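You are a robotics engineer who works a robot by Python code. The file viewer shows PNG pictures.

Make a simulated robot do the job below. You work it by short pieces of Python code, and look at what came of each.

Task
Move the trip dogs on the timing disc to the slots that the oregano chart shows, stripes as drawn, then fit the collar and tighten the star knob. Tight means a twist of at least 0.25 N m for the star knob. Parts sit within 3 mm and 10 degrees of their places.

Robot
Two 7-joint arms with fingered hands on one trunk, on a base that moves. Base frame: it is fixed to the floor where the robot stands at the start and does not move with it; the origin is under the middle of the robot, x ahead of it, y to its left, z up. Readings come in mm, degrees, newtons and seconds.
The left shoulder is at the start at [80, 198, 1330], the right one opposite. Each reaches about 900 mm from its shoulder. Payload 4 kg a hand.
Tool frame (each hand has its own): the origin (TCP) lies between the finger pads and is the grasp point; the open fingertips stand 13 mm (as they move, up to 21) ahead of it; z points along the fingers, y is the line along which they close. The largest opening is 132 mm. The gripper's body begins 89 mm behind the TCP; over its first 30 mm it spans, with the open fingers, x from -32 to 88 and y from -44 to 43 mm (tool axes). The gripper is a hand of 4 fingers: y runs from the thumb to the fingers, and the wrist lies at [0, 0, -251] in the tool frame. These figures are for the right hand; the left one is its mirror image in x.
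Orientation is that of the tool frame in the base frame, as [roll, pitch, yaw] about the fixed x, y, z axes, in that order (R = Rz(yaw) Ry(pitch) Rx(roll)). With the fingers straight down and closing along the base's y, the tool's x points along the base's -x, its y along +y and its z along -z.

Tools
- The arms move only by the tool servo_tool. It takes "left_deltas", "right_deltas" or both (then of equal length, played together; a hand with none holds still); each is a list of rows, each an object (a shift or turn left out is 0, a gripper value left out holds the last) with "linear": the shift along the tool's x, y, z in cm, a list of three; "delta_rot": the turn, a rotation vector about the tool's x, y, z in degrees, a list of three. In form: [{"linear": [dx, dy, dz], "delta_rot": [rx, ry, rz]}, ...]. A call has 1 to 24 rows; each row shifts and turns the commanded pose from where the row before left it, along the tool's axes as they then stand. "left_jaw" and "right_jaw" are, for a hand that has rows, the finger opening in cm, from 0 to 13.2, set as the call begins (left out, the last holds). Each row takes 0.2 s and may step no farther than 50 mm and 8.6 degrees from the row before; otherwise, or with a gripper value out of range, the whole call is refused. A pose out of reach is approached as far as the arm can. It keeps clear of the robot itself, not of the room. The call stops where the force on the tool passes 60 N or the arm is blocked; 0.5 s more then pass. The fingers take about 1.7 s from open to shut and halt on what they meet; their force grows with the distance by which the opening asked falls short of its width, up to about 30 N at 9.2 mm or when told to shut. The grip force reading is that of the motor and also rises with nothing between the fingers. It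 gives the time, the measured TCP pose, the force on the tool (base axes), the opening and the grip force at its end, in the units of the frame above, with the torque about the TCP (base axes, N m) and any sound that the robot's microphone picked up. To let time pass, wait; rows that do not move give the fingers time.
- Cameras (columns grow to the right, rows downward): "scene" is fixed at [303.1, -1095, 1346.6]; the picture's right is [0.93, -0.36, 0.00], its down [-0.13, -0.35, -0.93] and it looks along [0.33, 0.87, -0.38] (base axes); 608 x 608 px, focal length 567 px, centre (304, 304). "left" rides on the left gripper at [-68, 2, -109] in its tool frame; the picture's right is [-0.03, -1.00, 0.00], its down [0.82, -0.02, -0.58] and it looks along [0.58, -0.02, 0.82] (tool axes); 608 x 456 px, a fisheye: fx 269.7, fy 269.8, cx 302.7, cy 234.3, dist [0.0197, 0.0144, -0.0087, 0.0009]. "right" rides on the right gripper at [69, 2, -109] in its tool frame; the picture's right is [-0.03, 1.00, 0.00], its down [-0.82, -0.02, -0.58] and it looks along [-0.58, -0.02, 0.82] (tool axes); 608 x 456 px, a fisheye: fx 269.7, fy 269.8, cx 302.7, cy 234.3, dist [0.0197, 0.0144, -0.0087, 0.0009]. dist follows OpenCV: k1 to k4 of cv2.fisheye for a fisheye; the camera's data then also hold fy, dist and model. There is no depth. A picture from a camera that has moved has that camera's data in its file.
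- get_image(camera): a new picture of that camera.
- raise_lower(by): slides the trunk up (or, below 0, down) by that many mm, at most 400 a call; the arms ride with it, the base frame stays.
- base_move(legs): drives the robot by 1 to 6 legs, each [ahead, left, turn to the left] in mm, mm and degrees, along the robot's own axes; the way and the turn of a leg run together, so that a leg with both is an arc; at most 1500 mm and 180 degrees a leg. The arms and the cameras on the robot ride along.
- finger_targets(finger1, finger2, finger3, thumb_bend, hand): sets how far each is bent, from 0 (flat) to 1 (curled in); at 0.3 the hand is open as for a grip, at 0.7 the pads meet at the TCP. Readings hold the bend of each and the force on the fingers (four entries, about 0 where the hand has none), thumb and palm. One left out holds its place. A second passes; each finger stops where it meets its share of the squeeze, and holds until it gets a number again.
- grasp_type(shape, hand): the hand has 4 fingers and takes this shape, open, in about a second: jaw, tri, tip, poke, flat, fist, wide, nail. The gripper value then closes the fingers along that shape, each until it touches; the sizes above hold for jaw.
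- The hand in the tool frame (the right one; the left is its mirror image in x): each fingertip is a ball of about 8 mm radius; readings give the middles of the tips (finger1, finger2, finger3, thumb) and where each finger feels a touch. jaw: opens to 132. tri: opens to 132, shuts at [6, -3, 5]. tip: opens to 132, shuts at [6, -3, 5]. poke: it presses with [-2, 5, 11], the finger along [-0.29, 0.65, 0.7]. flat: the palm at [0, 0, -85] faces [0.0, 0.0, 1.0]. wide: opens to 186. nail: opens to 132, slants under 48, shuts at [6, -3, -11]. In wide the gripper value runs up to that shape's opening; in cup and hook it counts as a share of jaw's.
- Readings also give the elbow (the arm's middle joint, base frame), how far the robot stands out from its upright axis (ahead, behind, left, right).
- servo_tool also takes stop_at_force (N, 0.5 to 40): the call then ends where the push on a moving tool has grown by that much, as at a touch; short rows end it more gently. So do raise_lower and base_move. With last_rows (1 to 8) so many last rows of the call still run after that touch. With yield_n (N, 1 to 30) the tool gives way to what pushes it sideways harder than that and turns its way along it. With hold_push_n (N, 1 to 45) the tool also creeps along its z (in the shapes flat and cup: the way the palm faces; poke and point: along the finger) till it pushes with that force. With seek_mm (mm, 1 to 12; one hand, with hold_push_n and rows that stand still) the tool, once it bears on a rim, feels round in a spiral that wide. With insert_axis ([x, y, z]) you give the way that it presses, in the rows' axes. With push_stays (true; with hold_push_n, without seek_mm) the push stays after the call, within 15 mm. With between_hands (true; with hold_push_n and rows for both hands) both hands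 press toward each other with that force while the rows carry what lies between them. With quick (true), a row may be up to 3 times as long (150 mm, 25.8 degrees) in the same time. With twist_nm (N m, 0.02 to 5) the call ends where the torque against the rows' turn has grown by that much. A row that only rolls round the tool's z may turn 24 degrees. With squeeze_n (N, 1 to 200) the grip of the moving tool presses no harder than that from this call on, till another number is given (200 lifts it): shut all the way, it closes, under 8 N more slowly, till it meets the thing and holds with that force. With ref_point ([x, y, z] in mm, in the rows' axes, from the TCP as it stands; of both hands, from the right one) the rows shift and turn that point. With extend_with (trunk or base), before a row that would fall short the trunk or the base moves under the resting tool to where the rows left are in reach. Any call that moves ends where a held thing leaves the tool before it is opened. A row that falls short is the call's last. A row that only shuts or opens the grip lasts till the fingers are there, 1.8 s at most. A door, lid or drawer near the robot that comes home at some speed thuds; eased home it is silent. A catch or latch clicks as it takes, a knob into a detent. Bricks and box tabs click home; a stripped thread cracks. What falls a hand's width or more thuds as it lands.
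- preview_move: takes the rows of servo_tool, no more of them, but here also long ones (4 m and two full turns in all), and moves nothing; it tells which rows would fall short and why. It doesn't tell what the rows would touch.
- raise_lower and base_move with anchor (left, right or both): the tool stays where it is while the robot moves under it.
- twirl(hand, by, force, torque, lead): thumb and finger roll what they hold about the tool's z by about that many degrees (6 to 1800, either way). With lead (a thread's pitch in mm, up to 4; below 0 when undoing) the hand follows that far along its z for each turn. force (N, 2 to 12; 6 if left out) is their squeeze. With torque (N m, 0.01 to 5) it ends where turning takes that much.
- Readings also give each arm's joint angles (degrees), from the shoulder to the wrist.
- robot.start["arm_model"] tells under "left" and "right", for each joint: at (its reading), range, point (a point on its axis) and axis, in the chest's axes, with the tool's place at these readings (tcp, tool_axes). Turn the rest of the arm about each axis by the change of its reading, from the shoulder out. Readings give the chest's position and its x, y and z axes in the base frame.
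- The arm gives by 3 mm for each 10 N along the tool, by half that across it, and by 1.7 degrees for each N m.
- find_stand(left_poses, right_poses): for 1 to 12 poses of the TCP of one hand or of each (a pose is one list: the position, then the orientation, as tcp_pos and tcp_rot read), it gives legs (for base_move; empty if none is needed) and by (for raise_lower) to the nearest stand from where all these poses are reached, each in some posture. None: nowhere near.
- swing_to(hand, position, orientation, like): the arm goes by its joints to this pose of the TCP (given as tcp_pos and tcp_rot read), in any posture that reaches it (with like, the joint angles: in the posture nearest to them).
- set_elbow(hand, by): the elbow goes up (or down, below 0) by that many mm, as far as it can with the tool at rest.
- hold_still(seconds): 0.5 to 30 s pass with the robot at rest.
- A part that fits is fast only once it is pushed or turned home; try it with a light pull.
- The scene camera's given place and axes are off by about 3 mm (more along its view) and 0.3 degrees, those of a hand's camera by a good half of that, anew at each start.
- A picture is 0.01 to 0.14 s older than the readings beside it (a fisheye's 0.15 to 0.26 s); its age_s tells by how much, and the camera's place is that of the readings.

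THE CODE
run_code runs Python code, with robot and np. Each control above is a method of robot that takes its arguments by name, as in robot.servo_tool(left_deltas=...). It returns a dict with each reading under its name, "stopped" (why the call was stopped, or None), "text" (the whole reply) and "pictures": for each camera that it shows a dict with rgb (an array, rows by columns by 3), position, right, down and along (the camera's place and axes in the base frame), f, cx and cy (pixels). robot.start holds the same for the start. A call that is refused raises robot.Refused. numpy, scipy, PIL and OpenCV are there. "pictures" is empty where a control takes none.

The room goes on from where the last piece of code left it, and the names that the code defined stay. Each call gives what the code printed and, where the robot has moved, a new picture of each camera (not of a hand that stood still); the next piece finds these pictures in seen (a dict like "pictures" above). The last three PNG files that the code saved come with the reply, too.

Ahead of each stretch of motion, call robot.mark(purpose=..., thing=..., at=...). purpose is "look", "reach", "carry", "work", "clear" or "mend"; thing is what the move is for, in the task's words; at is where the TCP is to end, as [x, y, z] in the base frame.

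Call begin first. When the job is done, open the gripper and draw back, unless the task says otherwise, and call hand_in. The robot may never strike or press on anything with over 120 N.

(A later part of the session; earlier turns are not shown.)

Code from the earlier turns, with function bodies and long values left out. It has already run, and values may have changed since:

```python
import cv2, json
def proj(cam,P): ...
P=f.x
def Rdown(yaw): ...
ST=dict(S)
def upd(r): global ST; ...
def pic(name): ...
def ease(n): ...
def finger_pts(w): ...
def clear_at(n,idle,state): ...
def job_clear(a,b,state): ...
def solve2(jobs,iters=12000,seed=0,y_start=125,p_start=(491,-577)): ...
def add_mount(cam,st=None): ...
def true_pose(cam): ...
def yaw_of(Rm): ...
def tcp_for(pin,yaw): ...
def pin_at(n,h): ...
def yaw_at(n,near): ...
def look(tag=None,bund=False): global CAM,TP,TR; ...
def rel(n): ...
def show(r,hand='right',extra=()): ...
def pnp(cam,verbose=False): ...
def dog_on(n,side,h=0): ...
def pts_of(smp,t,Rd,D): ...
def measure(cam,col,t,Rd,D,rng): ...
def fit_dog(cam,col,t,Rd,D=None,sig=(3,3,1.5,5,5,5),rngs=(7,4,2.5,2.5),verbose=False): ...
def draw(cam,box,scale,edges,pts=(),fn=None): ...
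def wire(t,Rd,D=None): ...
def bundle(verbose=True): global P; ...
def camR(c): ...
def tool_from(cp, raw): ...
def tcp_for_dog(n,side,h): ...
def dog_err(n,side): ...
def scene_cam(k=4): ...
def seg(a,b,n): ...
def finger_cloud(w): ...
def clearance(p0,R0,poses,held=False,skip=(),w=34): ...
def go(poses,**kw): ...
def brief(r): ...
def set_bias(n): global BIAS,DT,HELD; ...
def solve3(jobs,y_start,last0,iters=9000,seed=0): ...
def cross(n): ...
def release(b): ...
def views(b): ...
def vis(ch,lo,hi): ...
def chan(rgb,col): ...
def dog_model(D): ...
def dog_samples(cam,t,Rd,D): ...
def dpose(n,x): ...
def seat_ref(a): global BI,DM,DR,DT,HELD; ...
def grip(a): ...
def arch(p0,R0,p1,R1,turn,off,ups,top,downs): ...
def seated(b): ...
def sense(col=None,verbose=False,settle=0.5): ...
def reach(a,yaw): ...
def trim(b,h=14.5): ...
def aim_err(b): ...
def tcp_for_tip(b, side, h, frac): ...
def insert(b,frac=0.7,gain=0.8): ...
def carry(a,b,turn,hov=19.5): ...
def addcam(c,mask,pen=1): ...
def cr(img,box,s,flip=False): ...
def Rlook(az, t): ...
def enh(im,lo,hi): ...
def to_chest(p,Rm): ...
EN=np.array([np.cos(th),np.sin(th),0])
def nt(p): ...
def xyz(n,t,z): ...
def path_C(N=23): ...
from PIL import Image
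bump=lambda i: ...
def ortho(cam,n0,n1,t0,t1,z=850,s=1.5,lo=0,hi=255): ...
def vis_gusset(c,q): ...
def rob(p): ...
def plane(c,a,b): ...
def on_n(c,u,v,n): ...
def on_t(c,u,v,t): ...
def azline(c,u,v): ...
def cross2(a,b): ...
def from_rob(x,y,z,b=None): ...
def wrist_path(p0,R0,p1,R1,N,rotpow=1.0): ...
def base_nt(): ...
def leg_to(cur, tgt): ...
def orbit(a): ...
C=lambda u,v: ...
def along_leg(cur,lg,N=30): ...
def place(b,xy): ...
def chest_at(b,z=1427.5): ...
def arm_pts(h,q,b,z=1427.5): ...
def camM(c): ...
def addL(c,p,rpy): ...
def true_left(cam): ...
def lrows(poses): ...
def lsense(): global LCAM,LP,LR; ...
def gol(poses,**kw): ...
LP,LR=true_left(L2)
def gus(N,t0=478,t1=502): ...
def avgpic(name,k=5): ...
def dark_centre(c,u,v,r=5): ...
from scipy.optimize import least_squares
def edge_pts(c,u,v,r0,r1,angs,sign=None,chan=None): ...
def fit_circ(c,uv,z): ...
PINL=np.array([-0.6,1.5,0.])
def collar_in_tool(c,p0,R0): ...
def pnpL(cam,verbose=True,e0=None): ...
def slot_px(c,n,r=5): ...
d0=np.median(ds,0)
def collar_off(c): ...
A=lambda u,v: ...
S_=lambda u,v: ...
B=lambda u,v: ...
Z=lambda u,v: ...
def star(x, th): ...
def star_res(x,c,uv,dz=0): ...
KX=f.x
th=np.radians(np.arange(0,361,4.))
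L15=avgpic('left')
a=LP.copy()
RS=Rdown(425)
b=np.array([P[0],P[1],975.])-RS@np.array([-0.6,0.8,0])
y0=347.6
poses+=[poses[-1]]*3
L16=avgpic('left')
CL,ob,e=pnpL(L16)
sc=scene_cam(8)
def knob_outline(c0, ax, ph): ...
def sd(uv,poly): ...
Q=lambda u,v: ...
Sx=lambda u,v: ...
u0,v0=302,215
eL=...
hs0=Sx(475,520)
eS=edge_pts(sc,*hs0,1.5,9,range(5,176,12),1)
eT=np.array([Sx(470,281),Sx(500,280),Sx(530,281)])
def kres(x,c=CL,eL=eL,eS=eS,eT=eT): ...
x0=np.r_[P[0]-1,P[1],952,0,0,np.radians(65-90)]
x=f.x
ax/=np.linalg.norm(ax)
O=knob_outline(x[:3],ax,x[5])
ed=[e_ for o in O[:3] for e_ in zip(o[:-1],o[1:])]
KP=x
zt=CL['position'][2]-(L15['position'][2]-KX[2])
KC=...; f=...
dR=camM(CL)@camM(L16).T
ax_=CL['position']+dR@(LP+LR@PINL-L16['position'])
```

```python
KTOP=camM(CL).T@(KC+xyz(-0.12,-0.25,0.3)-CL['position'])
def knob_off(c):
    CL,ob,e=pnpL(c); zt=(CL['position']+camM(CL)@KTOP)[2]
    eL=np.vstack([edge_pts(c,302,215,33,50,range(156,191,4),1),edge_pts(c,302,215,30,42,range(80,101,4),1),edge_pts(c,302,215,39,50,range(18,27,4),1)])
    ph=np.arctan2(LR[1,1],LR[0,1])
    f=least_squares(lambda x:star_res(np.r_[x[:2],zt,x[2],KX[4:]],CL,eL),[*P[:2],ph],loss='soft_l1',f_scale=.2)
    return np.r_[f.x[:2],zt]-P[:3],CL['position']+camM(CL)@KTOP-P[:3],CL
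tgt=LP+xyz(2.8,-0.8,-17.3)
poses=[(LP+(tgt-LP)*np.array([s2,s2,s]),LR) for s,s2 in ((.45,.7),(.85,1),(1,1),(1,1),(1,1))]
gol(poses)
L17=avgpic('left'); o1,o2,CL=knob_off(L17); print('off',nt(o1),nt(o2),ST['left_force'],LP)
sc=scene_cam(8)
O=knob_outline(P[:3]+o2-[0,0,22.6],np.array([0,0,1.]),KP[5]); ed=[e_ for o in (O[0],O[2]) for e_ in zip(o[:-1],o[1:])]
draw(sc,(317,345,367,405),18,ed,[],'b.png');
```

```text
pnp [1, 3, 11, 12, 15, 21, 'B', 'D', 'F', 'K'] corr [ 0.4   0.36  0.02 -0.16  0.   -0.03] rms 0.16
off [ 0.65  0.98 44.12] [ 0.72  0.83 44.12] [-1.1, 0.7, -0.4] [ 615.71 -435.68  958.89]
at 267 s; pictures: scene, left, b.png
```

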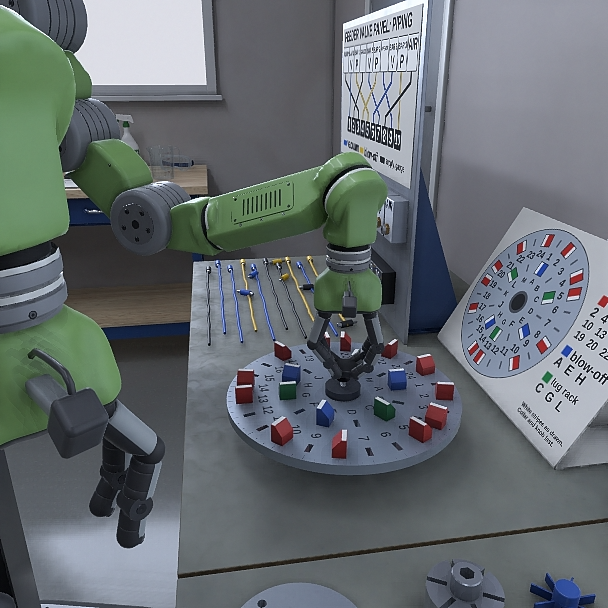

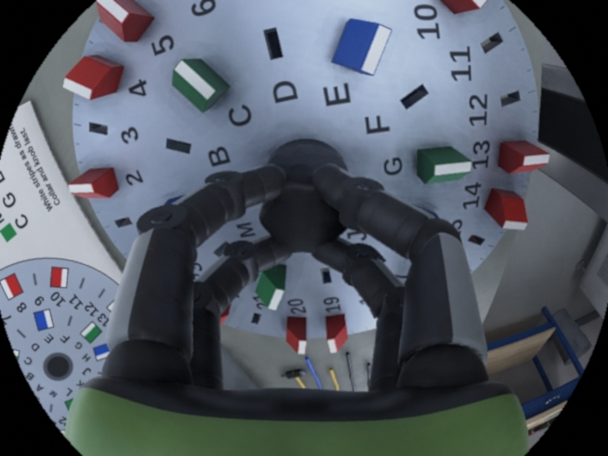

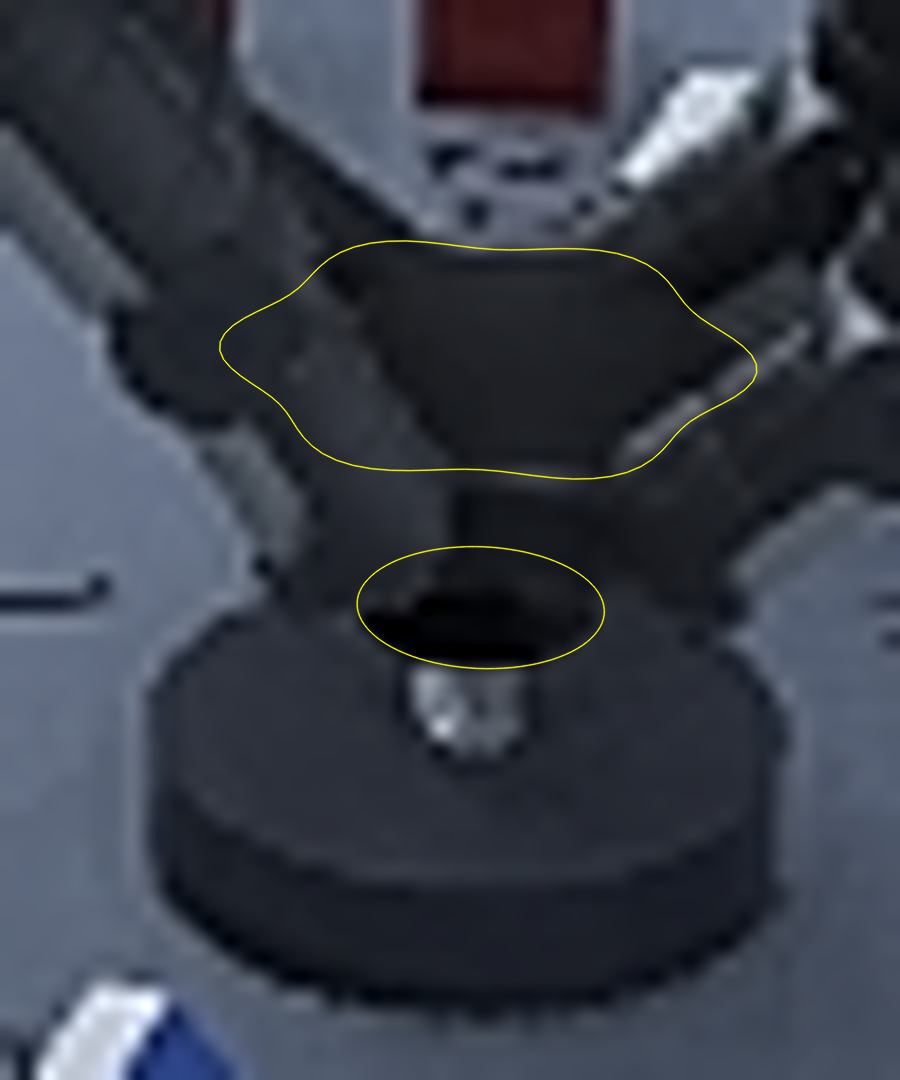

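```python
sh=xyz(-0.7,-1.2,0)
poses=[(LP+sh+[0,0,-d],LR) for d in (1.0,2.0,2.6,2.6,2.6,2.6,2.6,2.6,2.6)]
robot.mark(purpose='work',thing='star knob',at=[float(P[0]),float(P[1]),953.0])
gol(poses,hold_push_n=4)
print(ST['text'][:900])
L18=avgpic('left'); o1,o2,CL=knob_off(L18); print('off',nt(o1),nt(o2),LP)
sc=scene_cam(8)
O=knob_outline(P[:3]+o2-[0,0,22.6],np.array([0,0,1.]),KP[5]); ed=[e_ for o in (O[0],O[2]) for e_ in zip(o[:-1],o[1:])]
draw(sc,(317,345,367,405),18,ed,[],'b.png');
```

```text
t: 269.5
left_tcp_pos: [615.2, -437.0, 954.1]
left_tcp_rot: [179.5, 0.0, 65.1]
left_force: [0.1, 1.1, 4.0]
left_mean force: [0.26, 0.75, 3.75]
left_ft_torque: [-0.07, 0.07, -0.01]
left_width: 15.1
left_grasp_force: 11.8
left_shape: jaw
left_bend: [0.67, 0.69, 0.67, 0.66]
left_finger forces: [17.7, 10.1, 21.1, 0.0, 12.7, 0.0]
left_fingertips: [[-18.4, 14.1, 4.1], [18.0, 10.9, 4.0], [17.9, -14.7, 3.9], [-19.2, -13.0, 2.9]]
left_touch: [[-13.4, 11.2, 4.2], [14.7, 8.4, 3.7], [16.8, -12.9, 6.0], [-16.6, -12.8, 5.7]]
left_joint angles: [-15.8, 15.5, 19.9, 72.0, 128.8, 136.1, 145.4]
left_elbow: [387.6, -233.4, 1148.9]
right_tcp_pos: [253.3, -803.3, 1089.7]
right_tcp_rot: [-179.9, 0.0, -66.3]
right_force: [-0.5, -0.4, 1.1]
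right_mean force: [0.11, -0.07, -0.07]
right_ft_torque: [-0.03, -0.03, 0.01]
right_width: 60.1
right_grasp_force: 0.1
right_shape: tip
right_bend: [0.52, 0.52, 0.52, 0.52]
rig
pnp [1, 3, 11, 12, 15, 21, 'B', 'D', 'F', 'K'] corr [ 1.1   0.43 -1.35 -0.09 -0.01  0.  ] rms 0.14
off [ 0.29 -0.28 39.67] [ 0.22 -0.53 39.67] [ 615.89 -436.41  953.42]
at 269 s; pictures: scene, left, b.png
```

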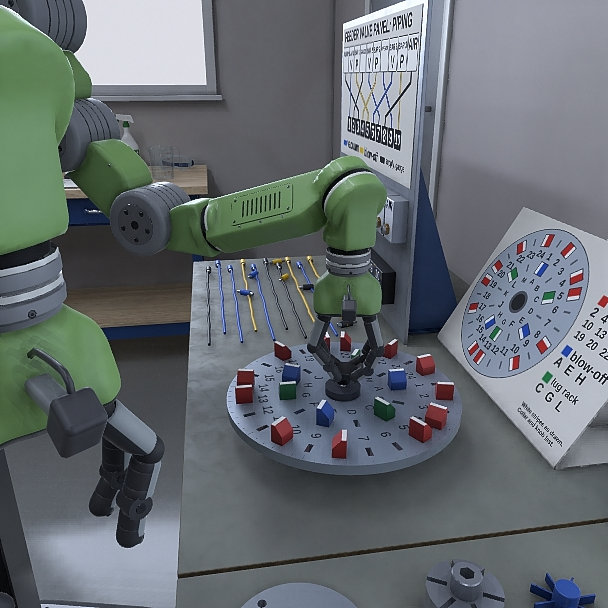

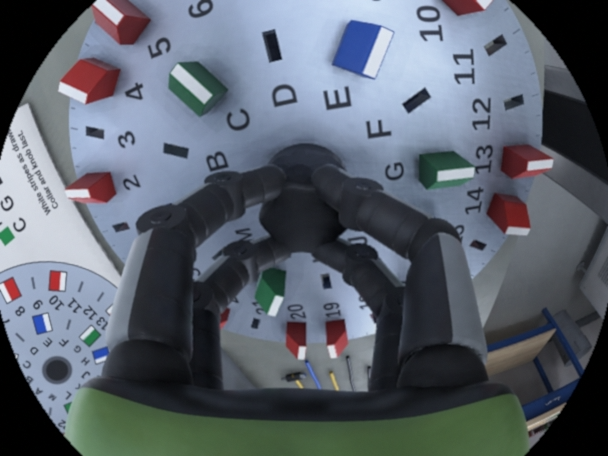

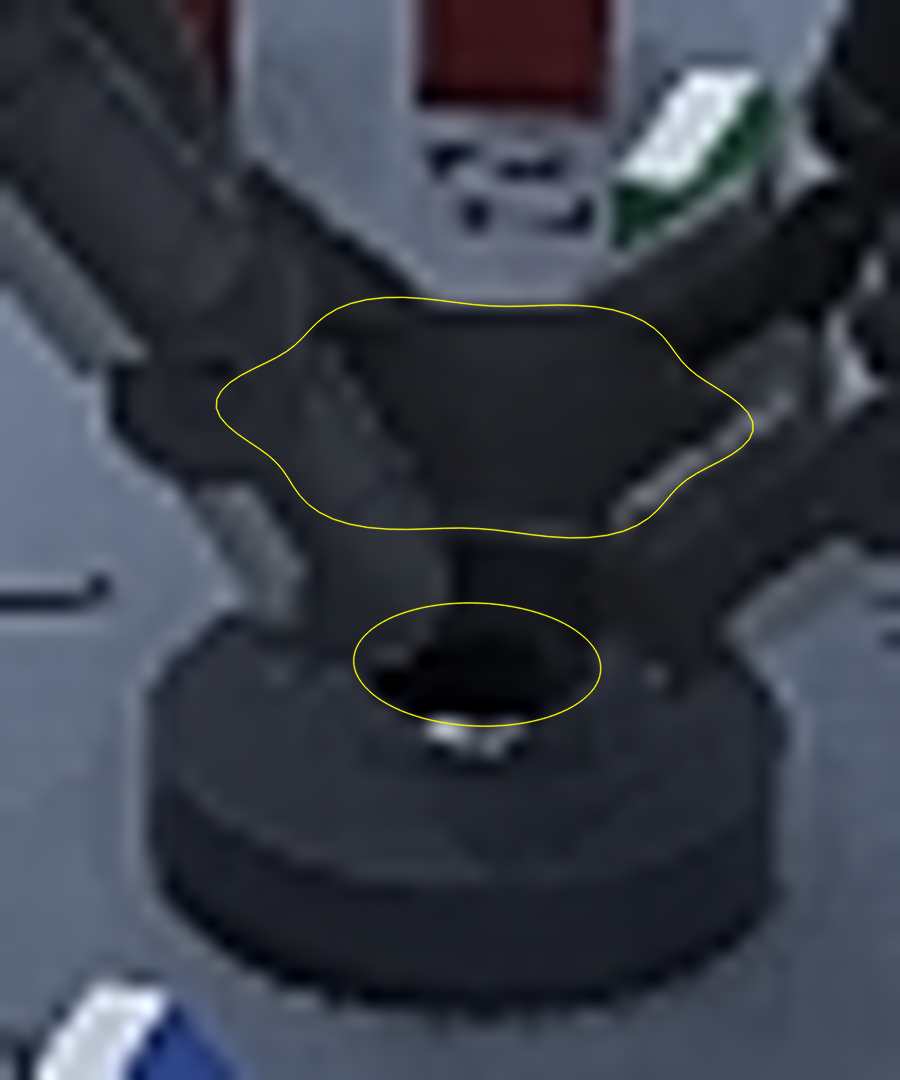

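```python
def roll_rows(total,mx):
    n=int(np.ceil(abs(total)/mx+0.9)); return [{'delta_rot':[0,0,float(d)]} for d in np.diff(np.r_[0,ease(n)])*total]
rows=roll_rows(300,16); print(len(rows),rows[2])
try:
    upd(robot.servo_tool(left_deltas=rows,hold_push_n=4,twist_nm=0.2,ref_point=[-0.1,-2.4,0]))
    lsense()
    for k in ['stopped','left_tcp_pos','left_tcp_rot','left_force','left_ft_torque','left_width','left_finger forces','left_fingertips','left_touch','left_joint angles']: print(k,ST[k])
    print([l for l in ST['text'].split('\n') if not l.startswith(('left_','right_'))])
    L19=avgpic('left'); o1,o2,CL=knob_off(L19); print('off',nt(o1),nt(o2),LP)
    sc=scene_cam(8); Image.fromarray(enh(cr(sc['rgb'],(312,345,372,410),15),0,170)).save('b.png')
    Image.fromarray(enh(cr(L19['rgb'],(200,130,400,290),6),0,200)).save('a.png')
except robot.Refused as e: print('refused',e)
```

```text
20 {'delta_rot': [0, 0, 15.706806282722505]}
stopped None
left_tcp_pos [614.5, -434.3, 952.4]
left_tcp_rot [179.7, 0.4, 125.2]
left_force [-0.3, 0.6, 3.6]
left_ft_torque [0.01, -0.02, 0.05]
left_width 14.5
left_finger forces [18.7, 11.1, 20.9, 0.1, 12.9, 0.1]
left_fingertips [[-18.4, 14.1, 4.1], [18.7, 11.8, 4.2], [17.8, -13.0, 3.6], [-19.2, -11.5, 4.0]]
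left_touch [[-14.4, 12.5, 4.4], [15.2, 9.2, 3.7], [15.4, -12.6, 5.9], [-17.0, -12.2, 4.2]]
left_joint angles [-15.7, 1.3, 54.8, 42.2, 138.4, 120.9, -145.0]
['t: 274.0', "left joints allow a turn about the tool's z of: [30.0, -330.0]", 'trunk travel left (down, up): [-834.0, 5.0]', 'robot x, y, heading: [97.8, -262.5, -25.9]', 'stands out: [625.0, 275.0, 280.0, 489.0]', 'chest position: [101.9, -266.6, 1427.7]', 'chest axes: [[0.9015, -0.4327, -0.0014], [0.4327, 0.9015, 0.001], [0.0008, -0.0015, 1.0]]', 'stops so far: 1']
pnp [7, 9, 11, 15, 16, 21, 23, 'B', 'D', 'J', 'M'] corr [-1.53  1.18 -1.53 -0.06  0.74 -0.96] rms 0.12
off [ 0.23  0.24 38.53] [ 0.32 -0.22 38.53] [ 614.38 -433.61  951.73]
at 274 s; pictures: scene, left, b.png, a.png
```

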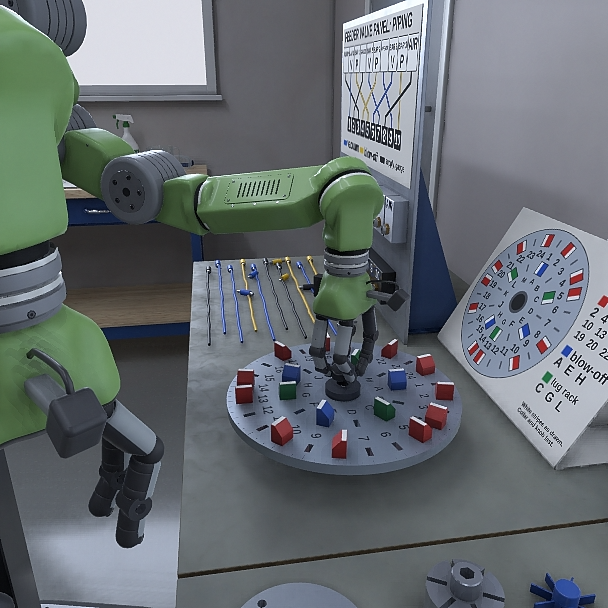

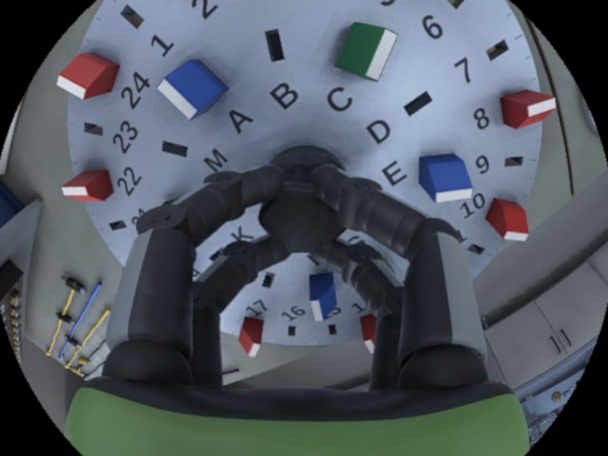

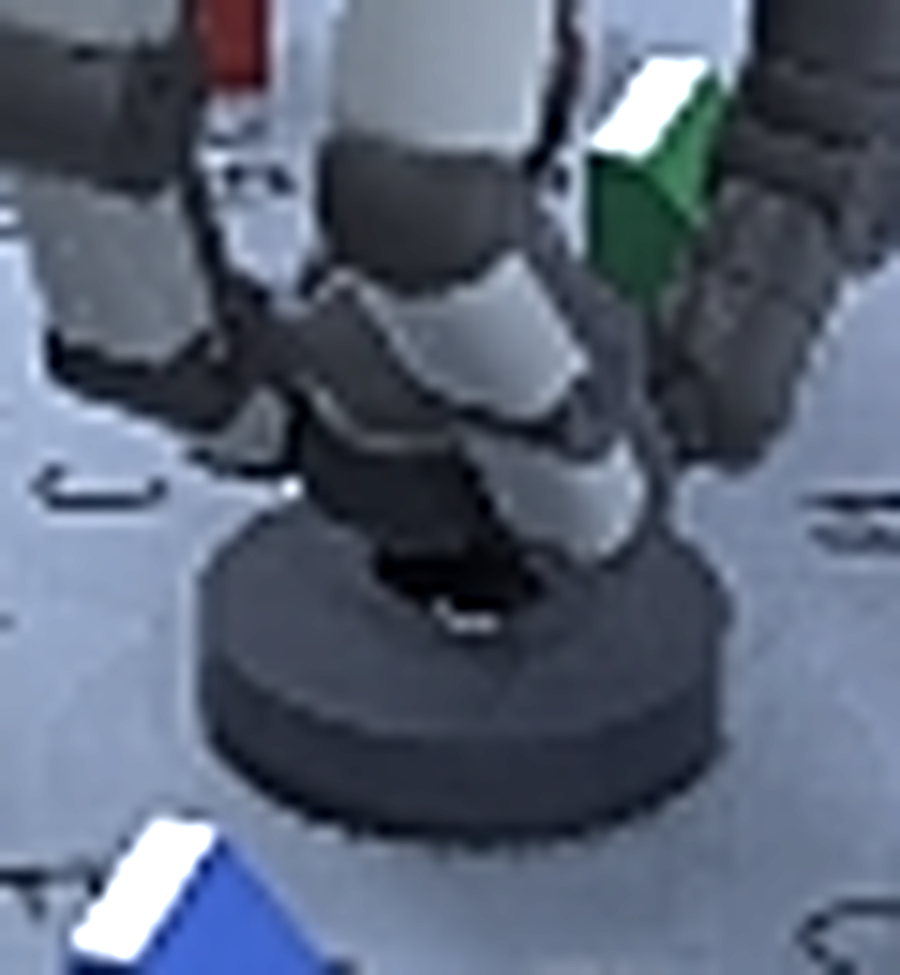

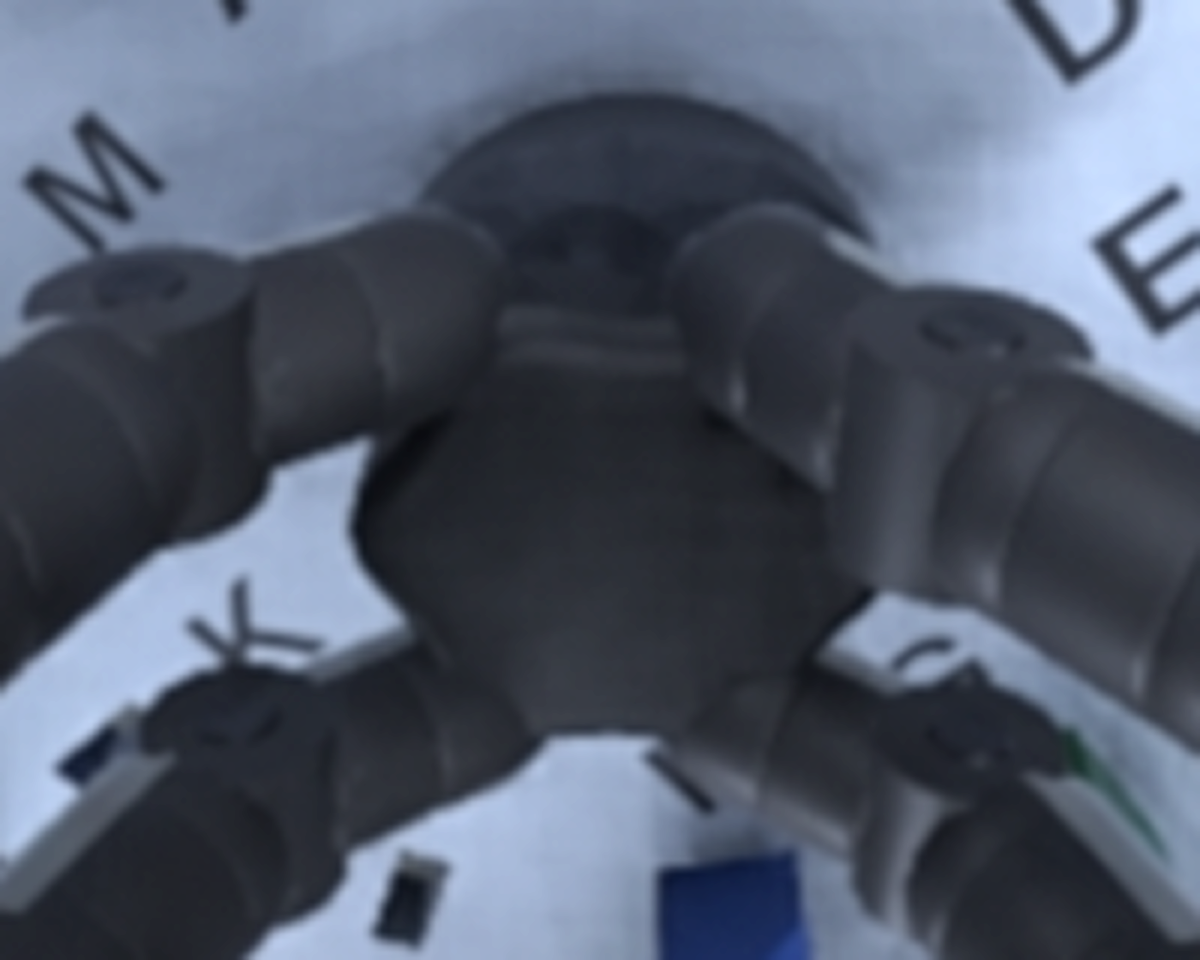

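```python
def report(tag):
    lsense(); print(tag,'|',ST['stopped'],'| pos',ST['left_tcp_pos'],ST['left_tcp_rot'],'F',ST['left_force'],'T',ST['left_ft_torque'],'w',ST['left_width'],'ff',ST['left_finger forces'],'j7',ST['left_joint angles'][6],[l for l in ST['text'].split('\n') if 'sound' in l or 'hear' in l or 'click' in l or 'crack' in l])
def wind_back(ang=300,lin=(0,0,-0.05)):
    rows=[{'linear':[0,0,0]},{'linear':[0,0,0]},{'linear':list(lin)}]+roll_rows(-ang,24)
    upd(robot.servo_tool(left_deltas=rows,left_jaw=4.4)); report('back')
def knob_open(c):
    CL,ob,e=pnpL(c); return CL
robot.mark(purpose='work',thing='star knob',at=[float(P[0]),float(P[1]),951.0])
wind_back(300,(-0.01,-0.17,-0.10))
L20=avgpic('left'); CL,ob,e=pnpL(L20)
dR=camM(CL)@camM(L20).T; pk=np.r_[P[:2],P[2]+38.3]; print('knob in raw tool',LR.T@(L20['position']+dR.T@(pk-CL['position'])-LP))
S3=star(np.r_[pk,np.radians(65-90-1.7),KX[4:]],th)
draw(CL,(200,130,400,290),6,list(zip(S3[:-1],S3[1:])),[],'a.png')
sc=scene_cam(8); Image.fromarray(enh(cr(sc['rgb'],(312,345,372,410),15),0,170)).save('b.png')
```

```text
back | None | pos [612.7, -434.1, 950.9] [180.0, -0.2, 65.4] F [0.7, -0.1, -0.5] T [-0.02, 0.0, 0.01] w 45.2 ff [0.1, 0.0, 0.0, 0.1, 0.0, 0.1] j7 144.6 []
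pnp [3, 11, 12, 18, 21, 'B', 'D', 'F', 'K'] corr [ 4.7  -1.56 -0.15 -0.19 -1.67  2.21] rms 0.14
knob in raw tool [-0.44  2.15 -1.3 ]
at 280 s; pictures: scene, left, a.png, b.png
```

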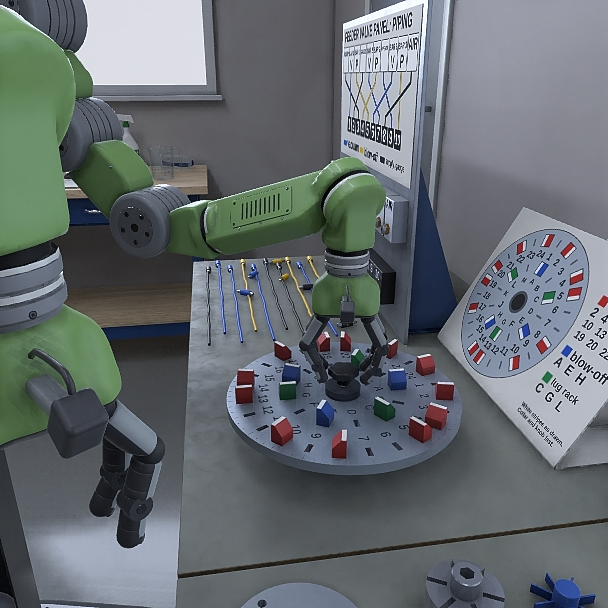

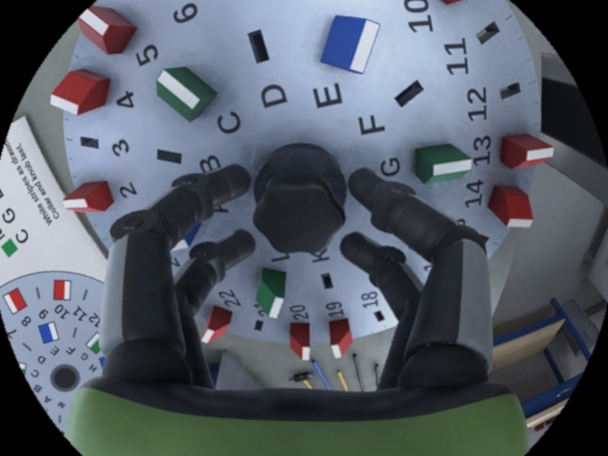

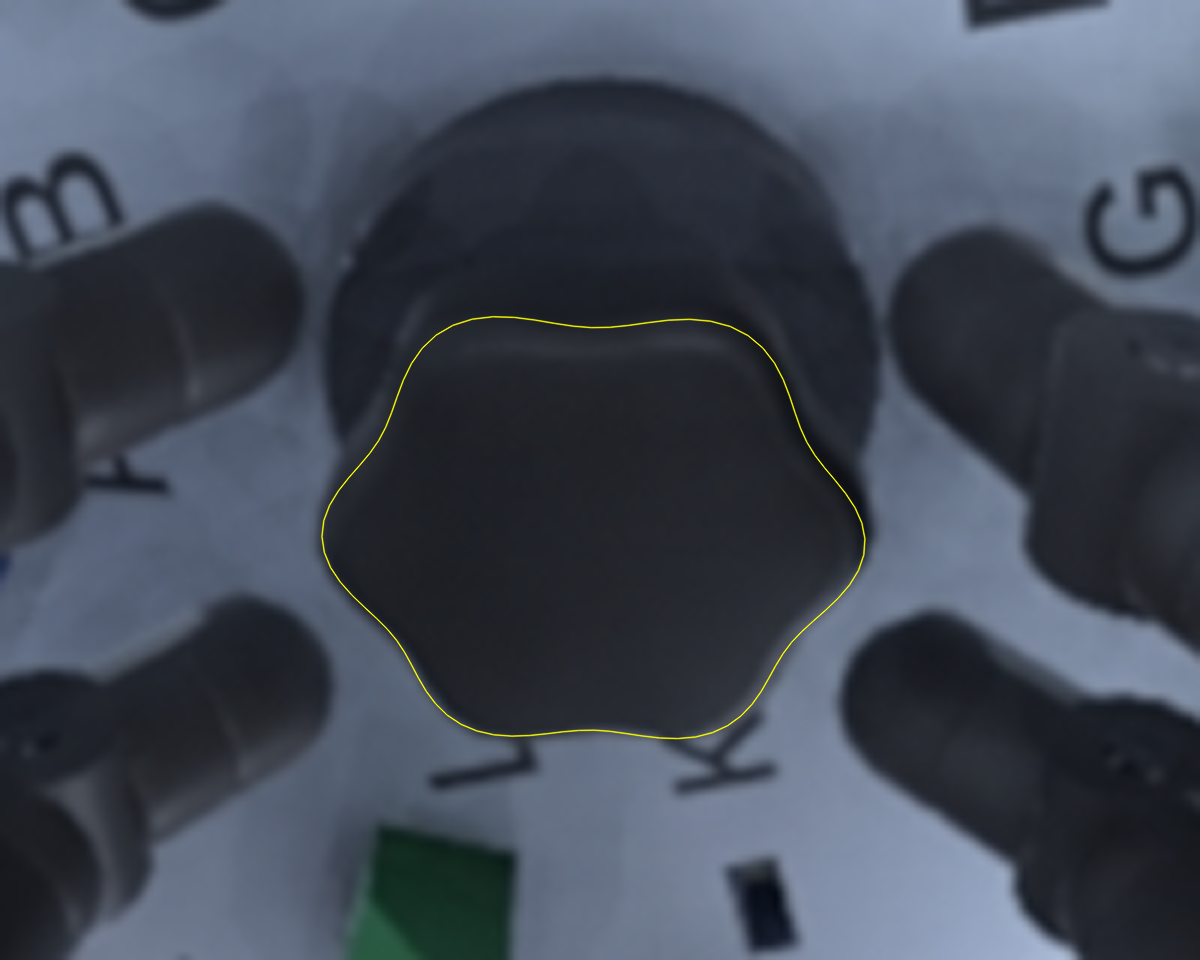

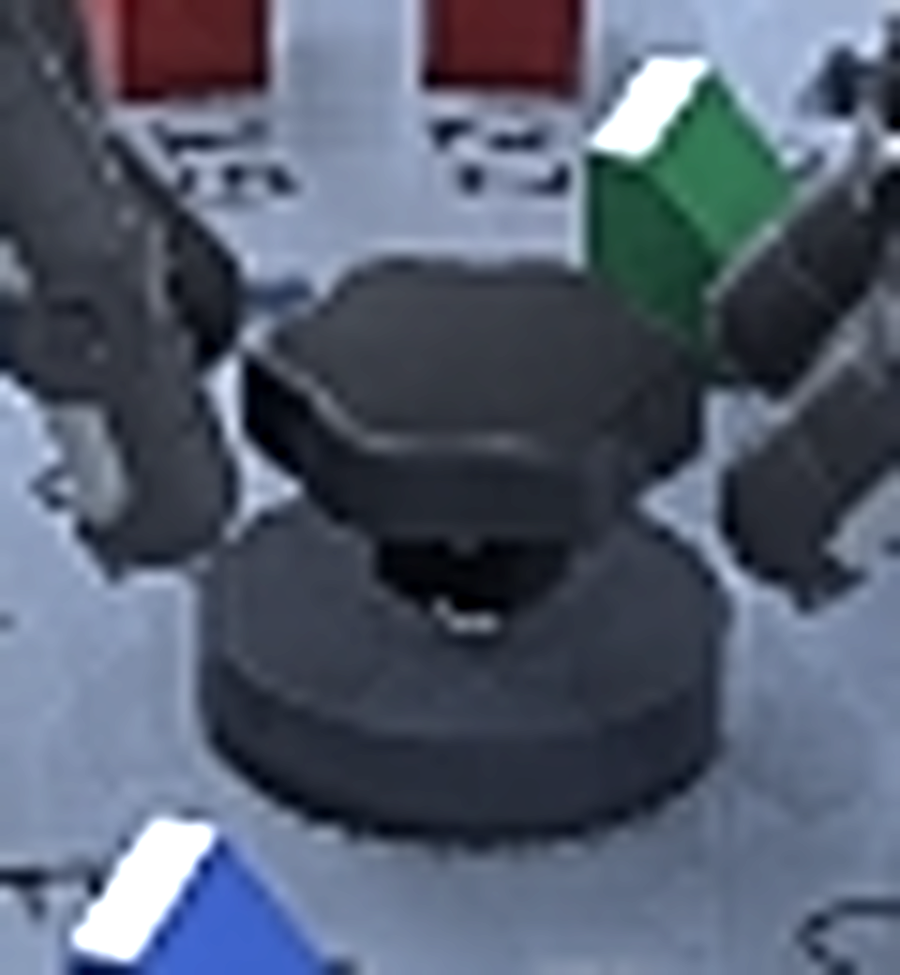

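```python
def grip():
    upd(robot.servo_tool(left_deltas=[{'linear':[0,0,0]}],left_jaw=0,squeeze_n=12)); report('grip'); print(ST['left_touch'])
def turn(ang=300,mx=24,tw=0.2,push=2):
    upd(robot.servo_tool(left_deltas=roll_rows(ang,mx),hold_push_n=push,twist_nm=tw)); report('turn')
    c=pic('left'); CL,ob,e=pnpL(c,False); z=(CL['position']+camM(CL)@KTOP-P[:3]); print('  knob top by hand pose',nt(z))
    return ST['stopped']
grip(); s_=turn()
if s_ is None and np.hypot(*ST['left_force'][:2])<8:
    wind_back(); grip(); s_=turn()
sc=scene_cam(8); Image.fromarray(enh(cr(sc['rgb'],(312,345,372,410),15),0,170)).save('b.png')
```

```text
grip | None | pos [612.9, -434.2, 951.1] [179.9, -0.2, 65.0] F [0.7, -0.3, 0.5] T [-0.01, -0.03, -0.04] w 27.0 ff [0.5, 1.0, 0.2, 0.1, 0.5, 0.0] j7 144.3 []
[[-12.7, 18.5, 4.4], [12.0, 13.8, 4.7], None, [-12.7, -19.0, 5.6]]
turn | None | pos [609.5, -431.5, 949.3] [180.0, 0.0, 125.4] F [-7.9, 9.0, 2.1] T [0.04, 0.04, 0.02] w 22.3 ff [10.7, 14.3, 9.9, 0.0, 10.8, 0.0] j7 -145.9 []
  knob top by hand pose [-4.72  1.22 35.67]
at 284 s; pictures: scene, left, b.png
```

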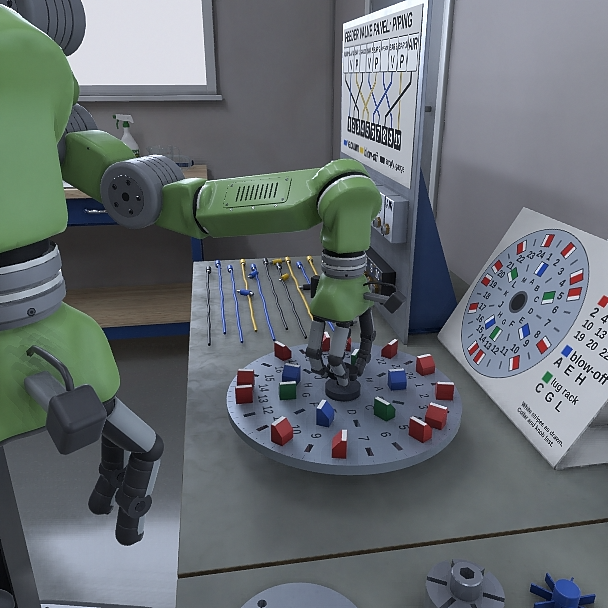

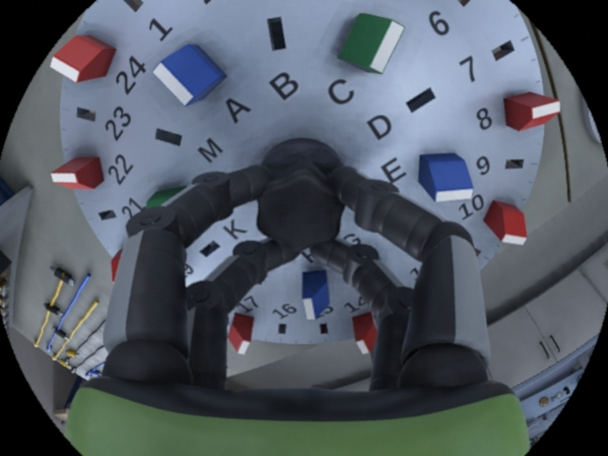

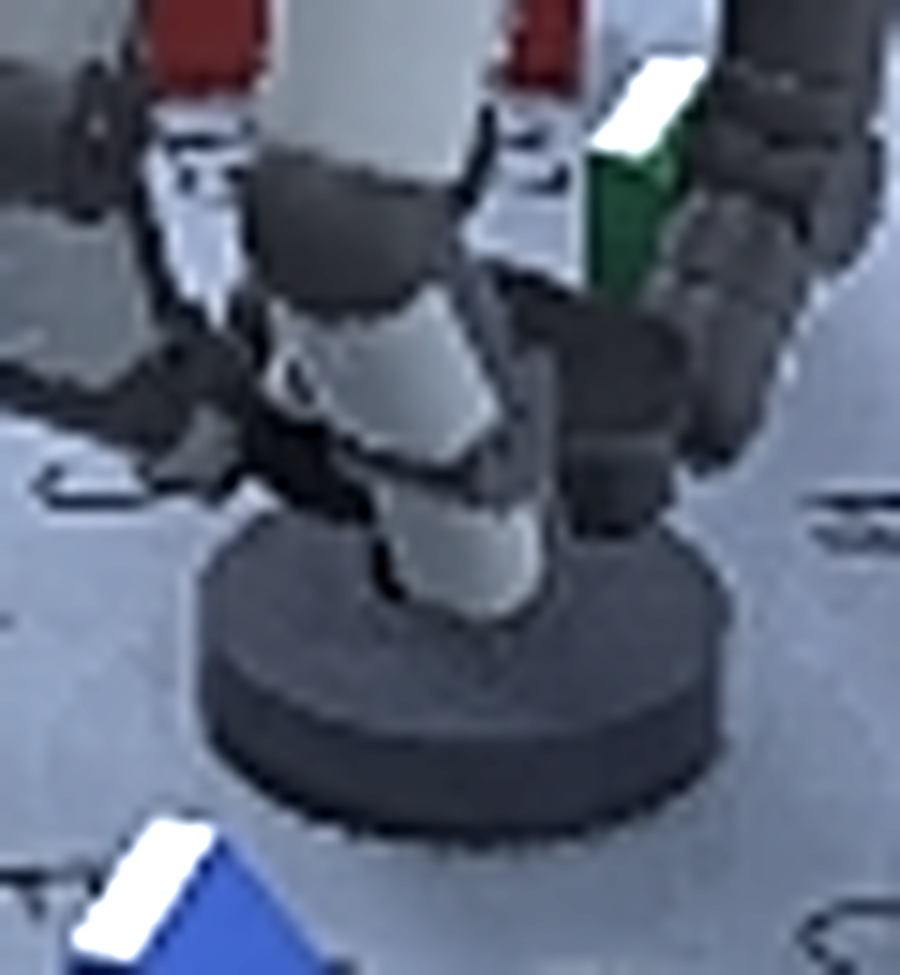

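```python
def knob_fit(c,z0,angs=None,fixz=False):
    CL,ob,e=pnpL(c,False); u0,v0=proj(CL,P[:3]+[0,0,z0])
    angs=angs if angs is not None else range(-5,186,4)
    eK=edge_pts(c,u0,v0,29,50,angs,1); best=None
    for ph in np.radians([0,15,30,45]):
        f=least_squares(lambda x:np.r_[star_res(np.r_[P[:2],P[2]+x[0],x[1],KX[4:]],CL,eK),(x[0]-z0)*(10 if fixz else .05)],[z0,ph],loss='cauchy',f_scale=.3)
        if best is None or f.cost<best.cost: best=f
    x=best.x; S3=star(np.r_[P[:2],P[2]+x[0],x[1],KX[4:]],th)
    draw(CL,(200,130,400,290),6,list(zip(S3[:-1],S3[1:])),list(eK),'a.png')
    return x[0],np.degrees(x[1])%60,CL
L21=avgpic('left'); print(knob_fit(L21,37.4,list(range(0,30,3))+list(range(78,100,4))+list(range(155,195,3)))[:2])
print('earlier',knob_fit(L20,38.3)[:2]); z_,ph_,CL=knob_fit(L21,37.4,list(range(0,30,3))+list(range(78,100,4))+list(range(155,195,3)),True); print(z_,ph_,ST['left_fingertips'],ST['left_touch'])
```

```text
(np.float64(38.55103722083635), np.float64(3.743698830509859))
earlier (np.float64(38.6184893738168), np.float64(35.774097102533474))
37.40510726975188 5.105204908088525 [[-17.8, 19.9, 4.4], [17.7, 5.5, 3.9], [17.8, -14.5, 4.1], [-19.2, -21.3, 5.0]] [[-14.7, 15.1, 3.8], [13.3, 7.2, 3.3], [15.5, -10.2, 4.1], [-16.2, -15.8, 5.2]]
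at 284 s; pictures: a.png
```

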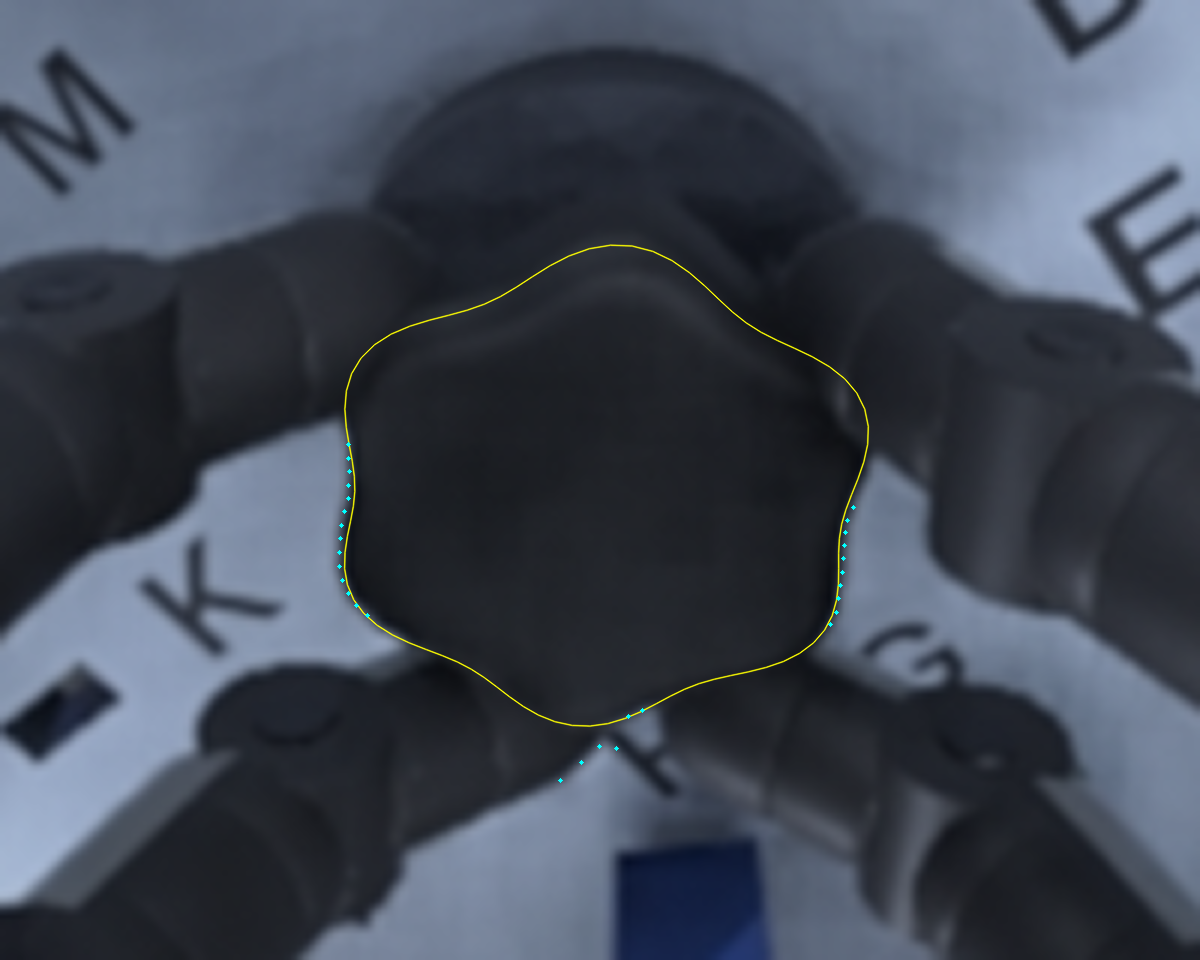

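```python
rows=[{'linear':[0,0,0]},{'linear':[0,0,0]},{'linear':[0,0,-0.1]}]+roll_rows(-270,24)+[{'linear':[0,0,0]}]
upd(robot.servo_tool(left_deltas=rows,left_jaw=4.4)); report('back')
def open_check(z0):
    c=avgpic('left'); z_,ph_,CL=knob_fit(c,z0)
    dR=camM(CL)@camM(c).T; pk=P[:3]+[0,0,z_]; kt=LR.T@(c['position']+dR.T@(pk-CL['position'])-LP)
    print('top',round(z_,2),'phase',round(ph_,1),'tool y',round((ST['left_tcp_rot'][2]-90)%60,1),'knob in raw tool',kt); return z_,ph_,kt
z_,ph_,kt=open_check(37.5)
sc=scene_cam(8); Image.fromarray(enh(cr(sc['rgb'],(312,345,372,410),15),0,170)).save('b.png')
```

```text
back | None | pos [613.0, -434.5, 952.0] [-179.8, -0.2, 35.2] F [-0.7, 0.3, 0.6] T [0.0, 0.03, 0.04] w 45.5 ff [0.0, 0.0, 0.1, 0.0, 0.0, 0.1] j7 114.7 []
no slots
top 37.48 phase 4.7 tool y 5.2 knob in raw tool [-1.48  2.19 -1.92]
at 290 s; pictures: scene, left, a.png, b.png
```

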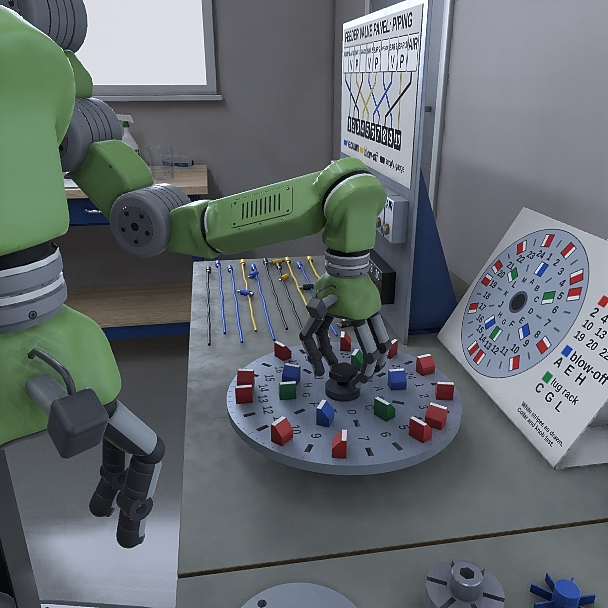

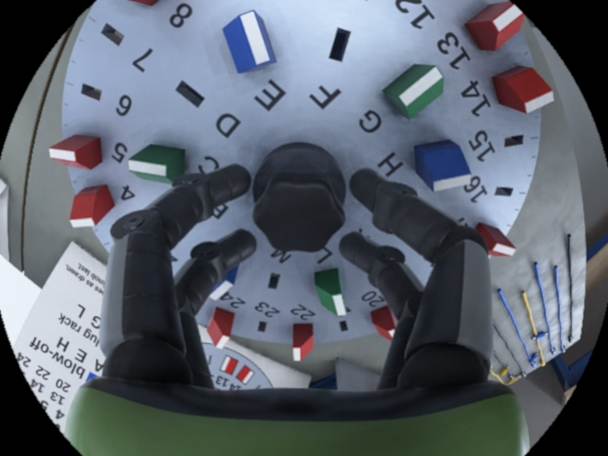

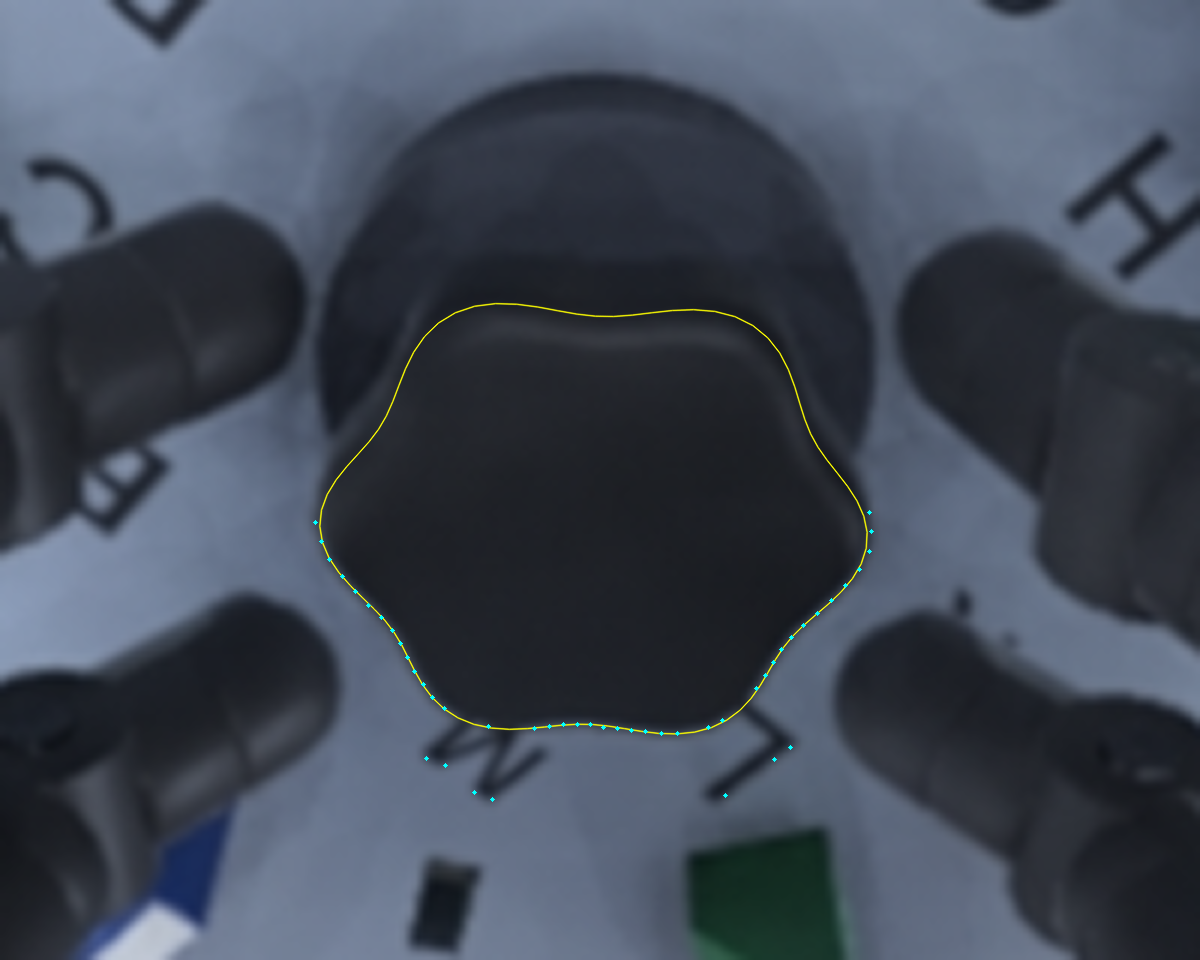

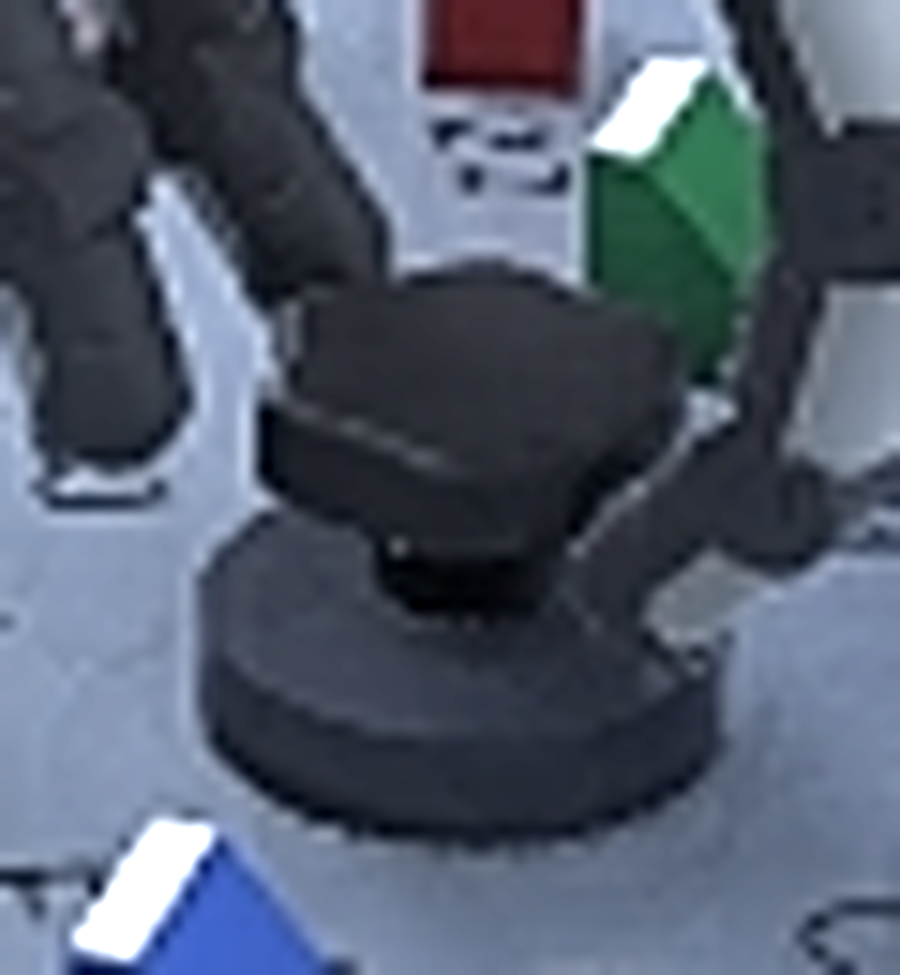

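```python
def grip(sq=12):
    upd(robot.servo_tool(left_deltas=[{'linear':[0,0,0]}]*7,left_jaw=0,squeeze_n=sq)); report('grip'); print(ST['left_fingertips'])
grip()
if min(np.array(ST['left_finger forces'])[[0,1,2,4]])>4:
    s_=turn(280,22); print(ST['left_fingertips'])
sc=scene_cam(8); Image.fromarray(enh(cr(sc['rgb'],(312,345,372,410),15),0,170)).save('b.png')
Image.fromarray(enh(cr(avgpic('left')['rgb'],(200,130,400,290),6),0,200)).save('a.png')
```

```text
grip | None | pos [613.6, -432.2, 950.8] [-179.6, -0.2, 34.9] F [0.5, 2.3, -0.4] T [0.06, 0.03, -0.05] w 21.0 ff [12.8, 9.0, 13.4, 0.0, 7.9, 0.0] j7 114.4 []
[[-18.1, 21.8, 4.5], [17.2, 14.5, 4.2], [18.3, -11.8, 6.2], [-18.9, -18.0, 3.8]]
turn | None | pos [610.7, -433.7, 949.3] [-179.7, 0.0, 115.1] F [-4.2, 2.4, 2.6] T [0.02, 0.04, 0.04] w 21.0 ff [13.5, 11.6, 15.7, 0.0, 10.5, 0.0] j7 -156.1 []
  knob top by hand pose [-3.7  -1.29 35.1 ]
[[-17.7, 21.8, 4.0], [17.7, 13.9, 3.9], [18.3, -11.8, 6.2], [-18.9, -18.0, 3.8]]
at 296 s; pictures: scene, left, b.png, a.png
```

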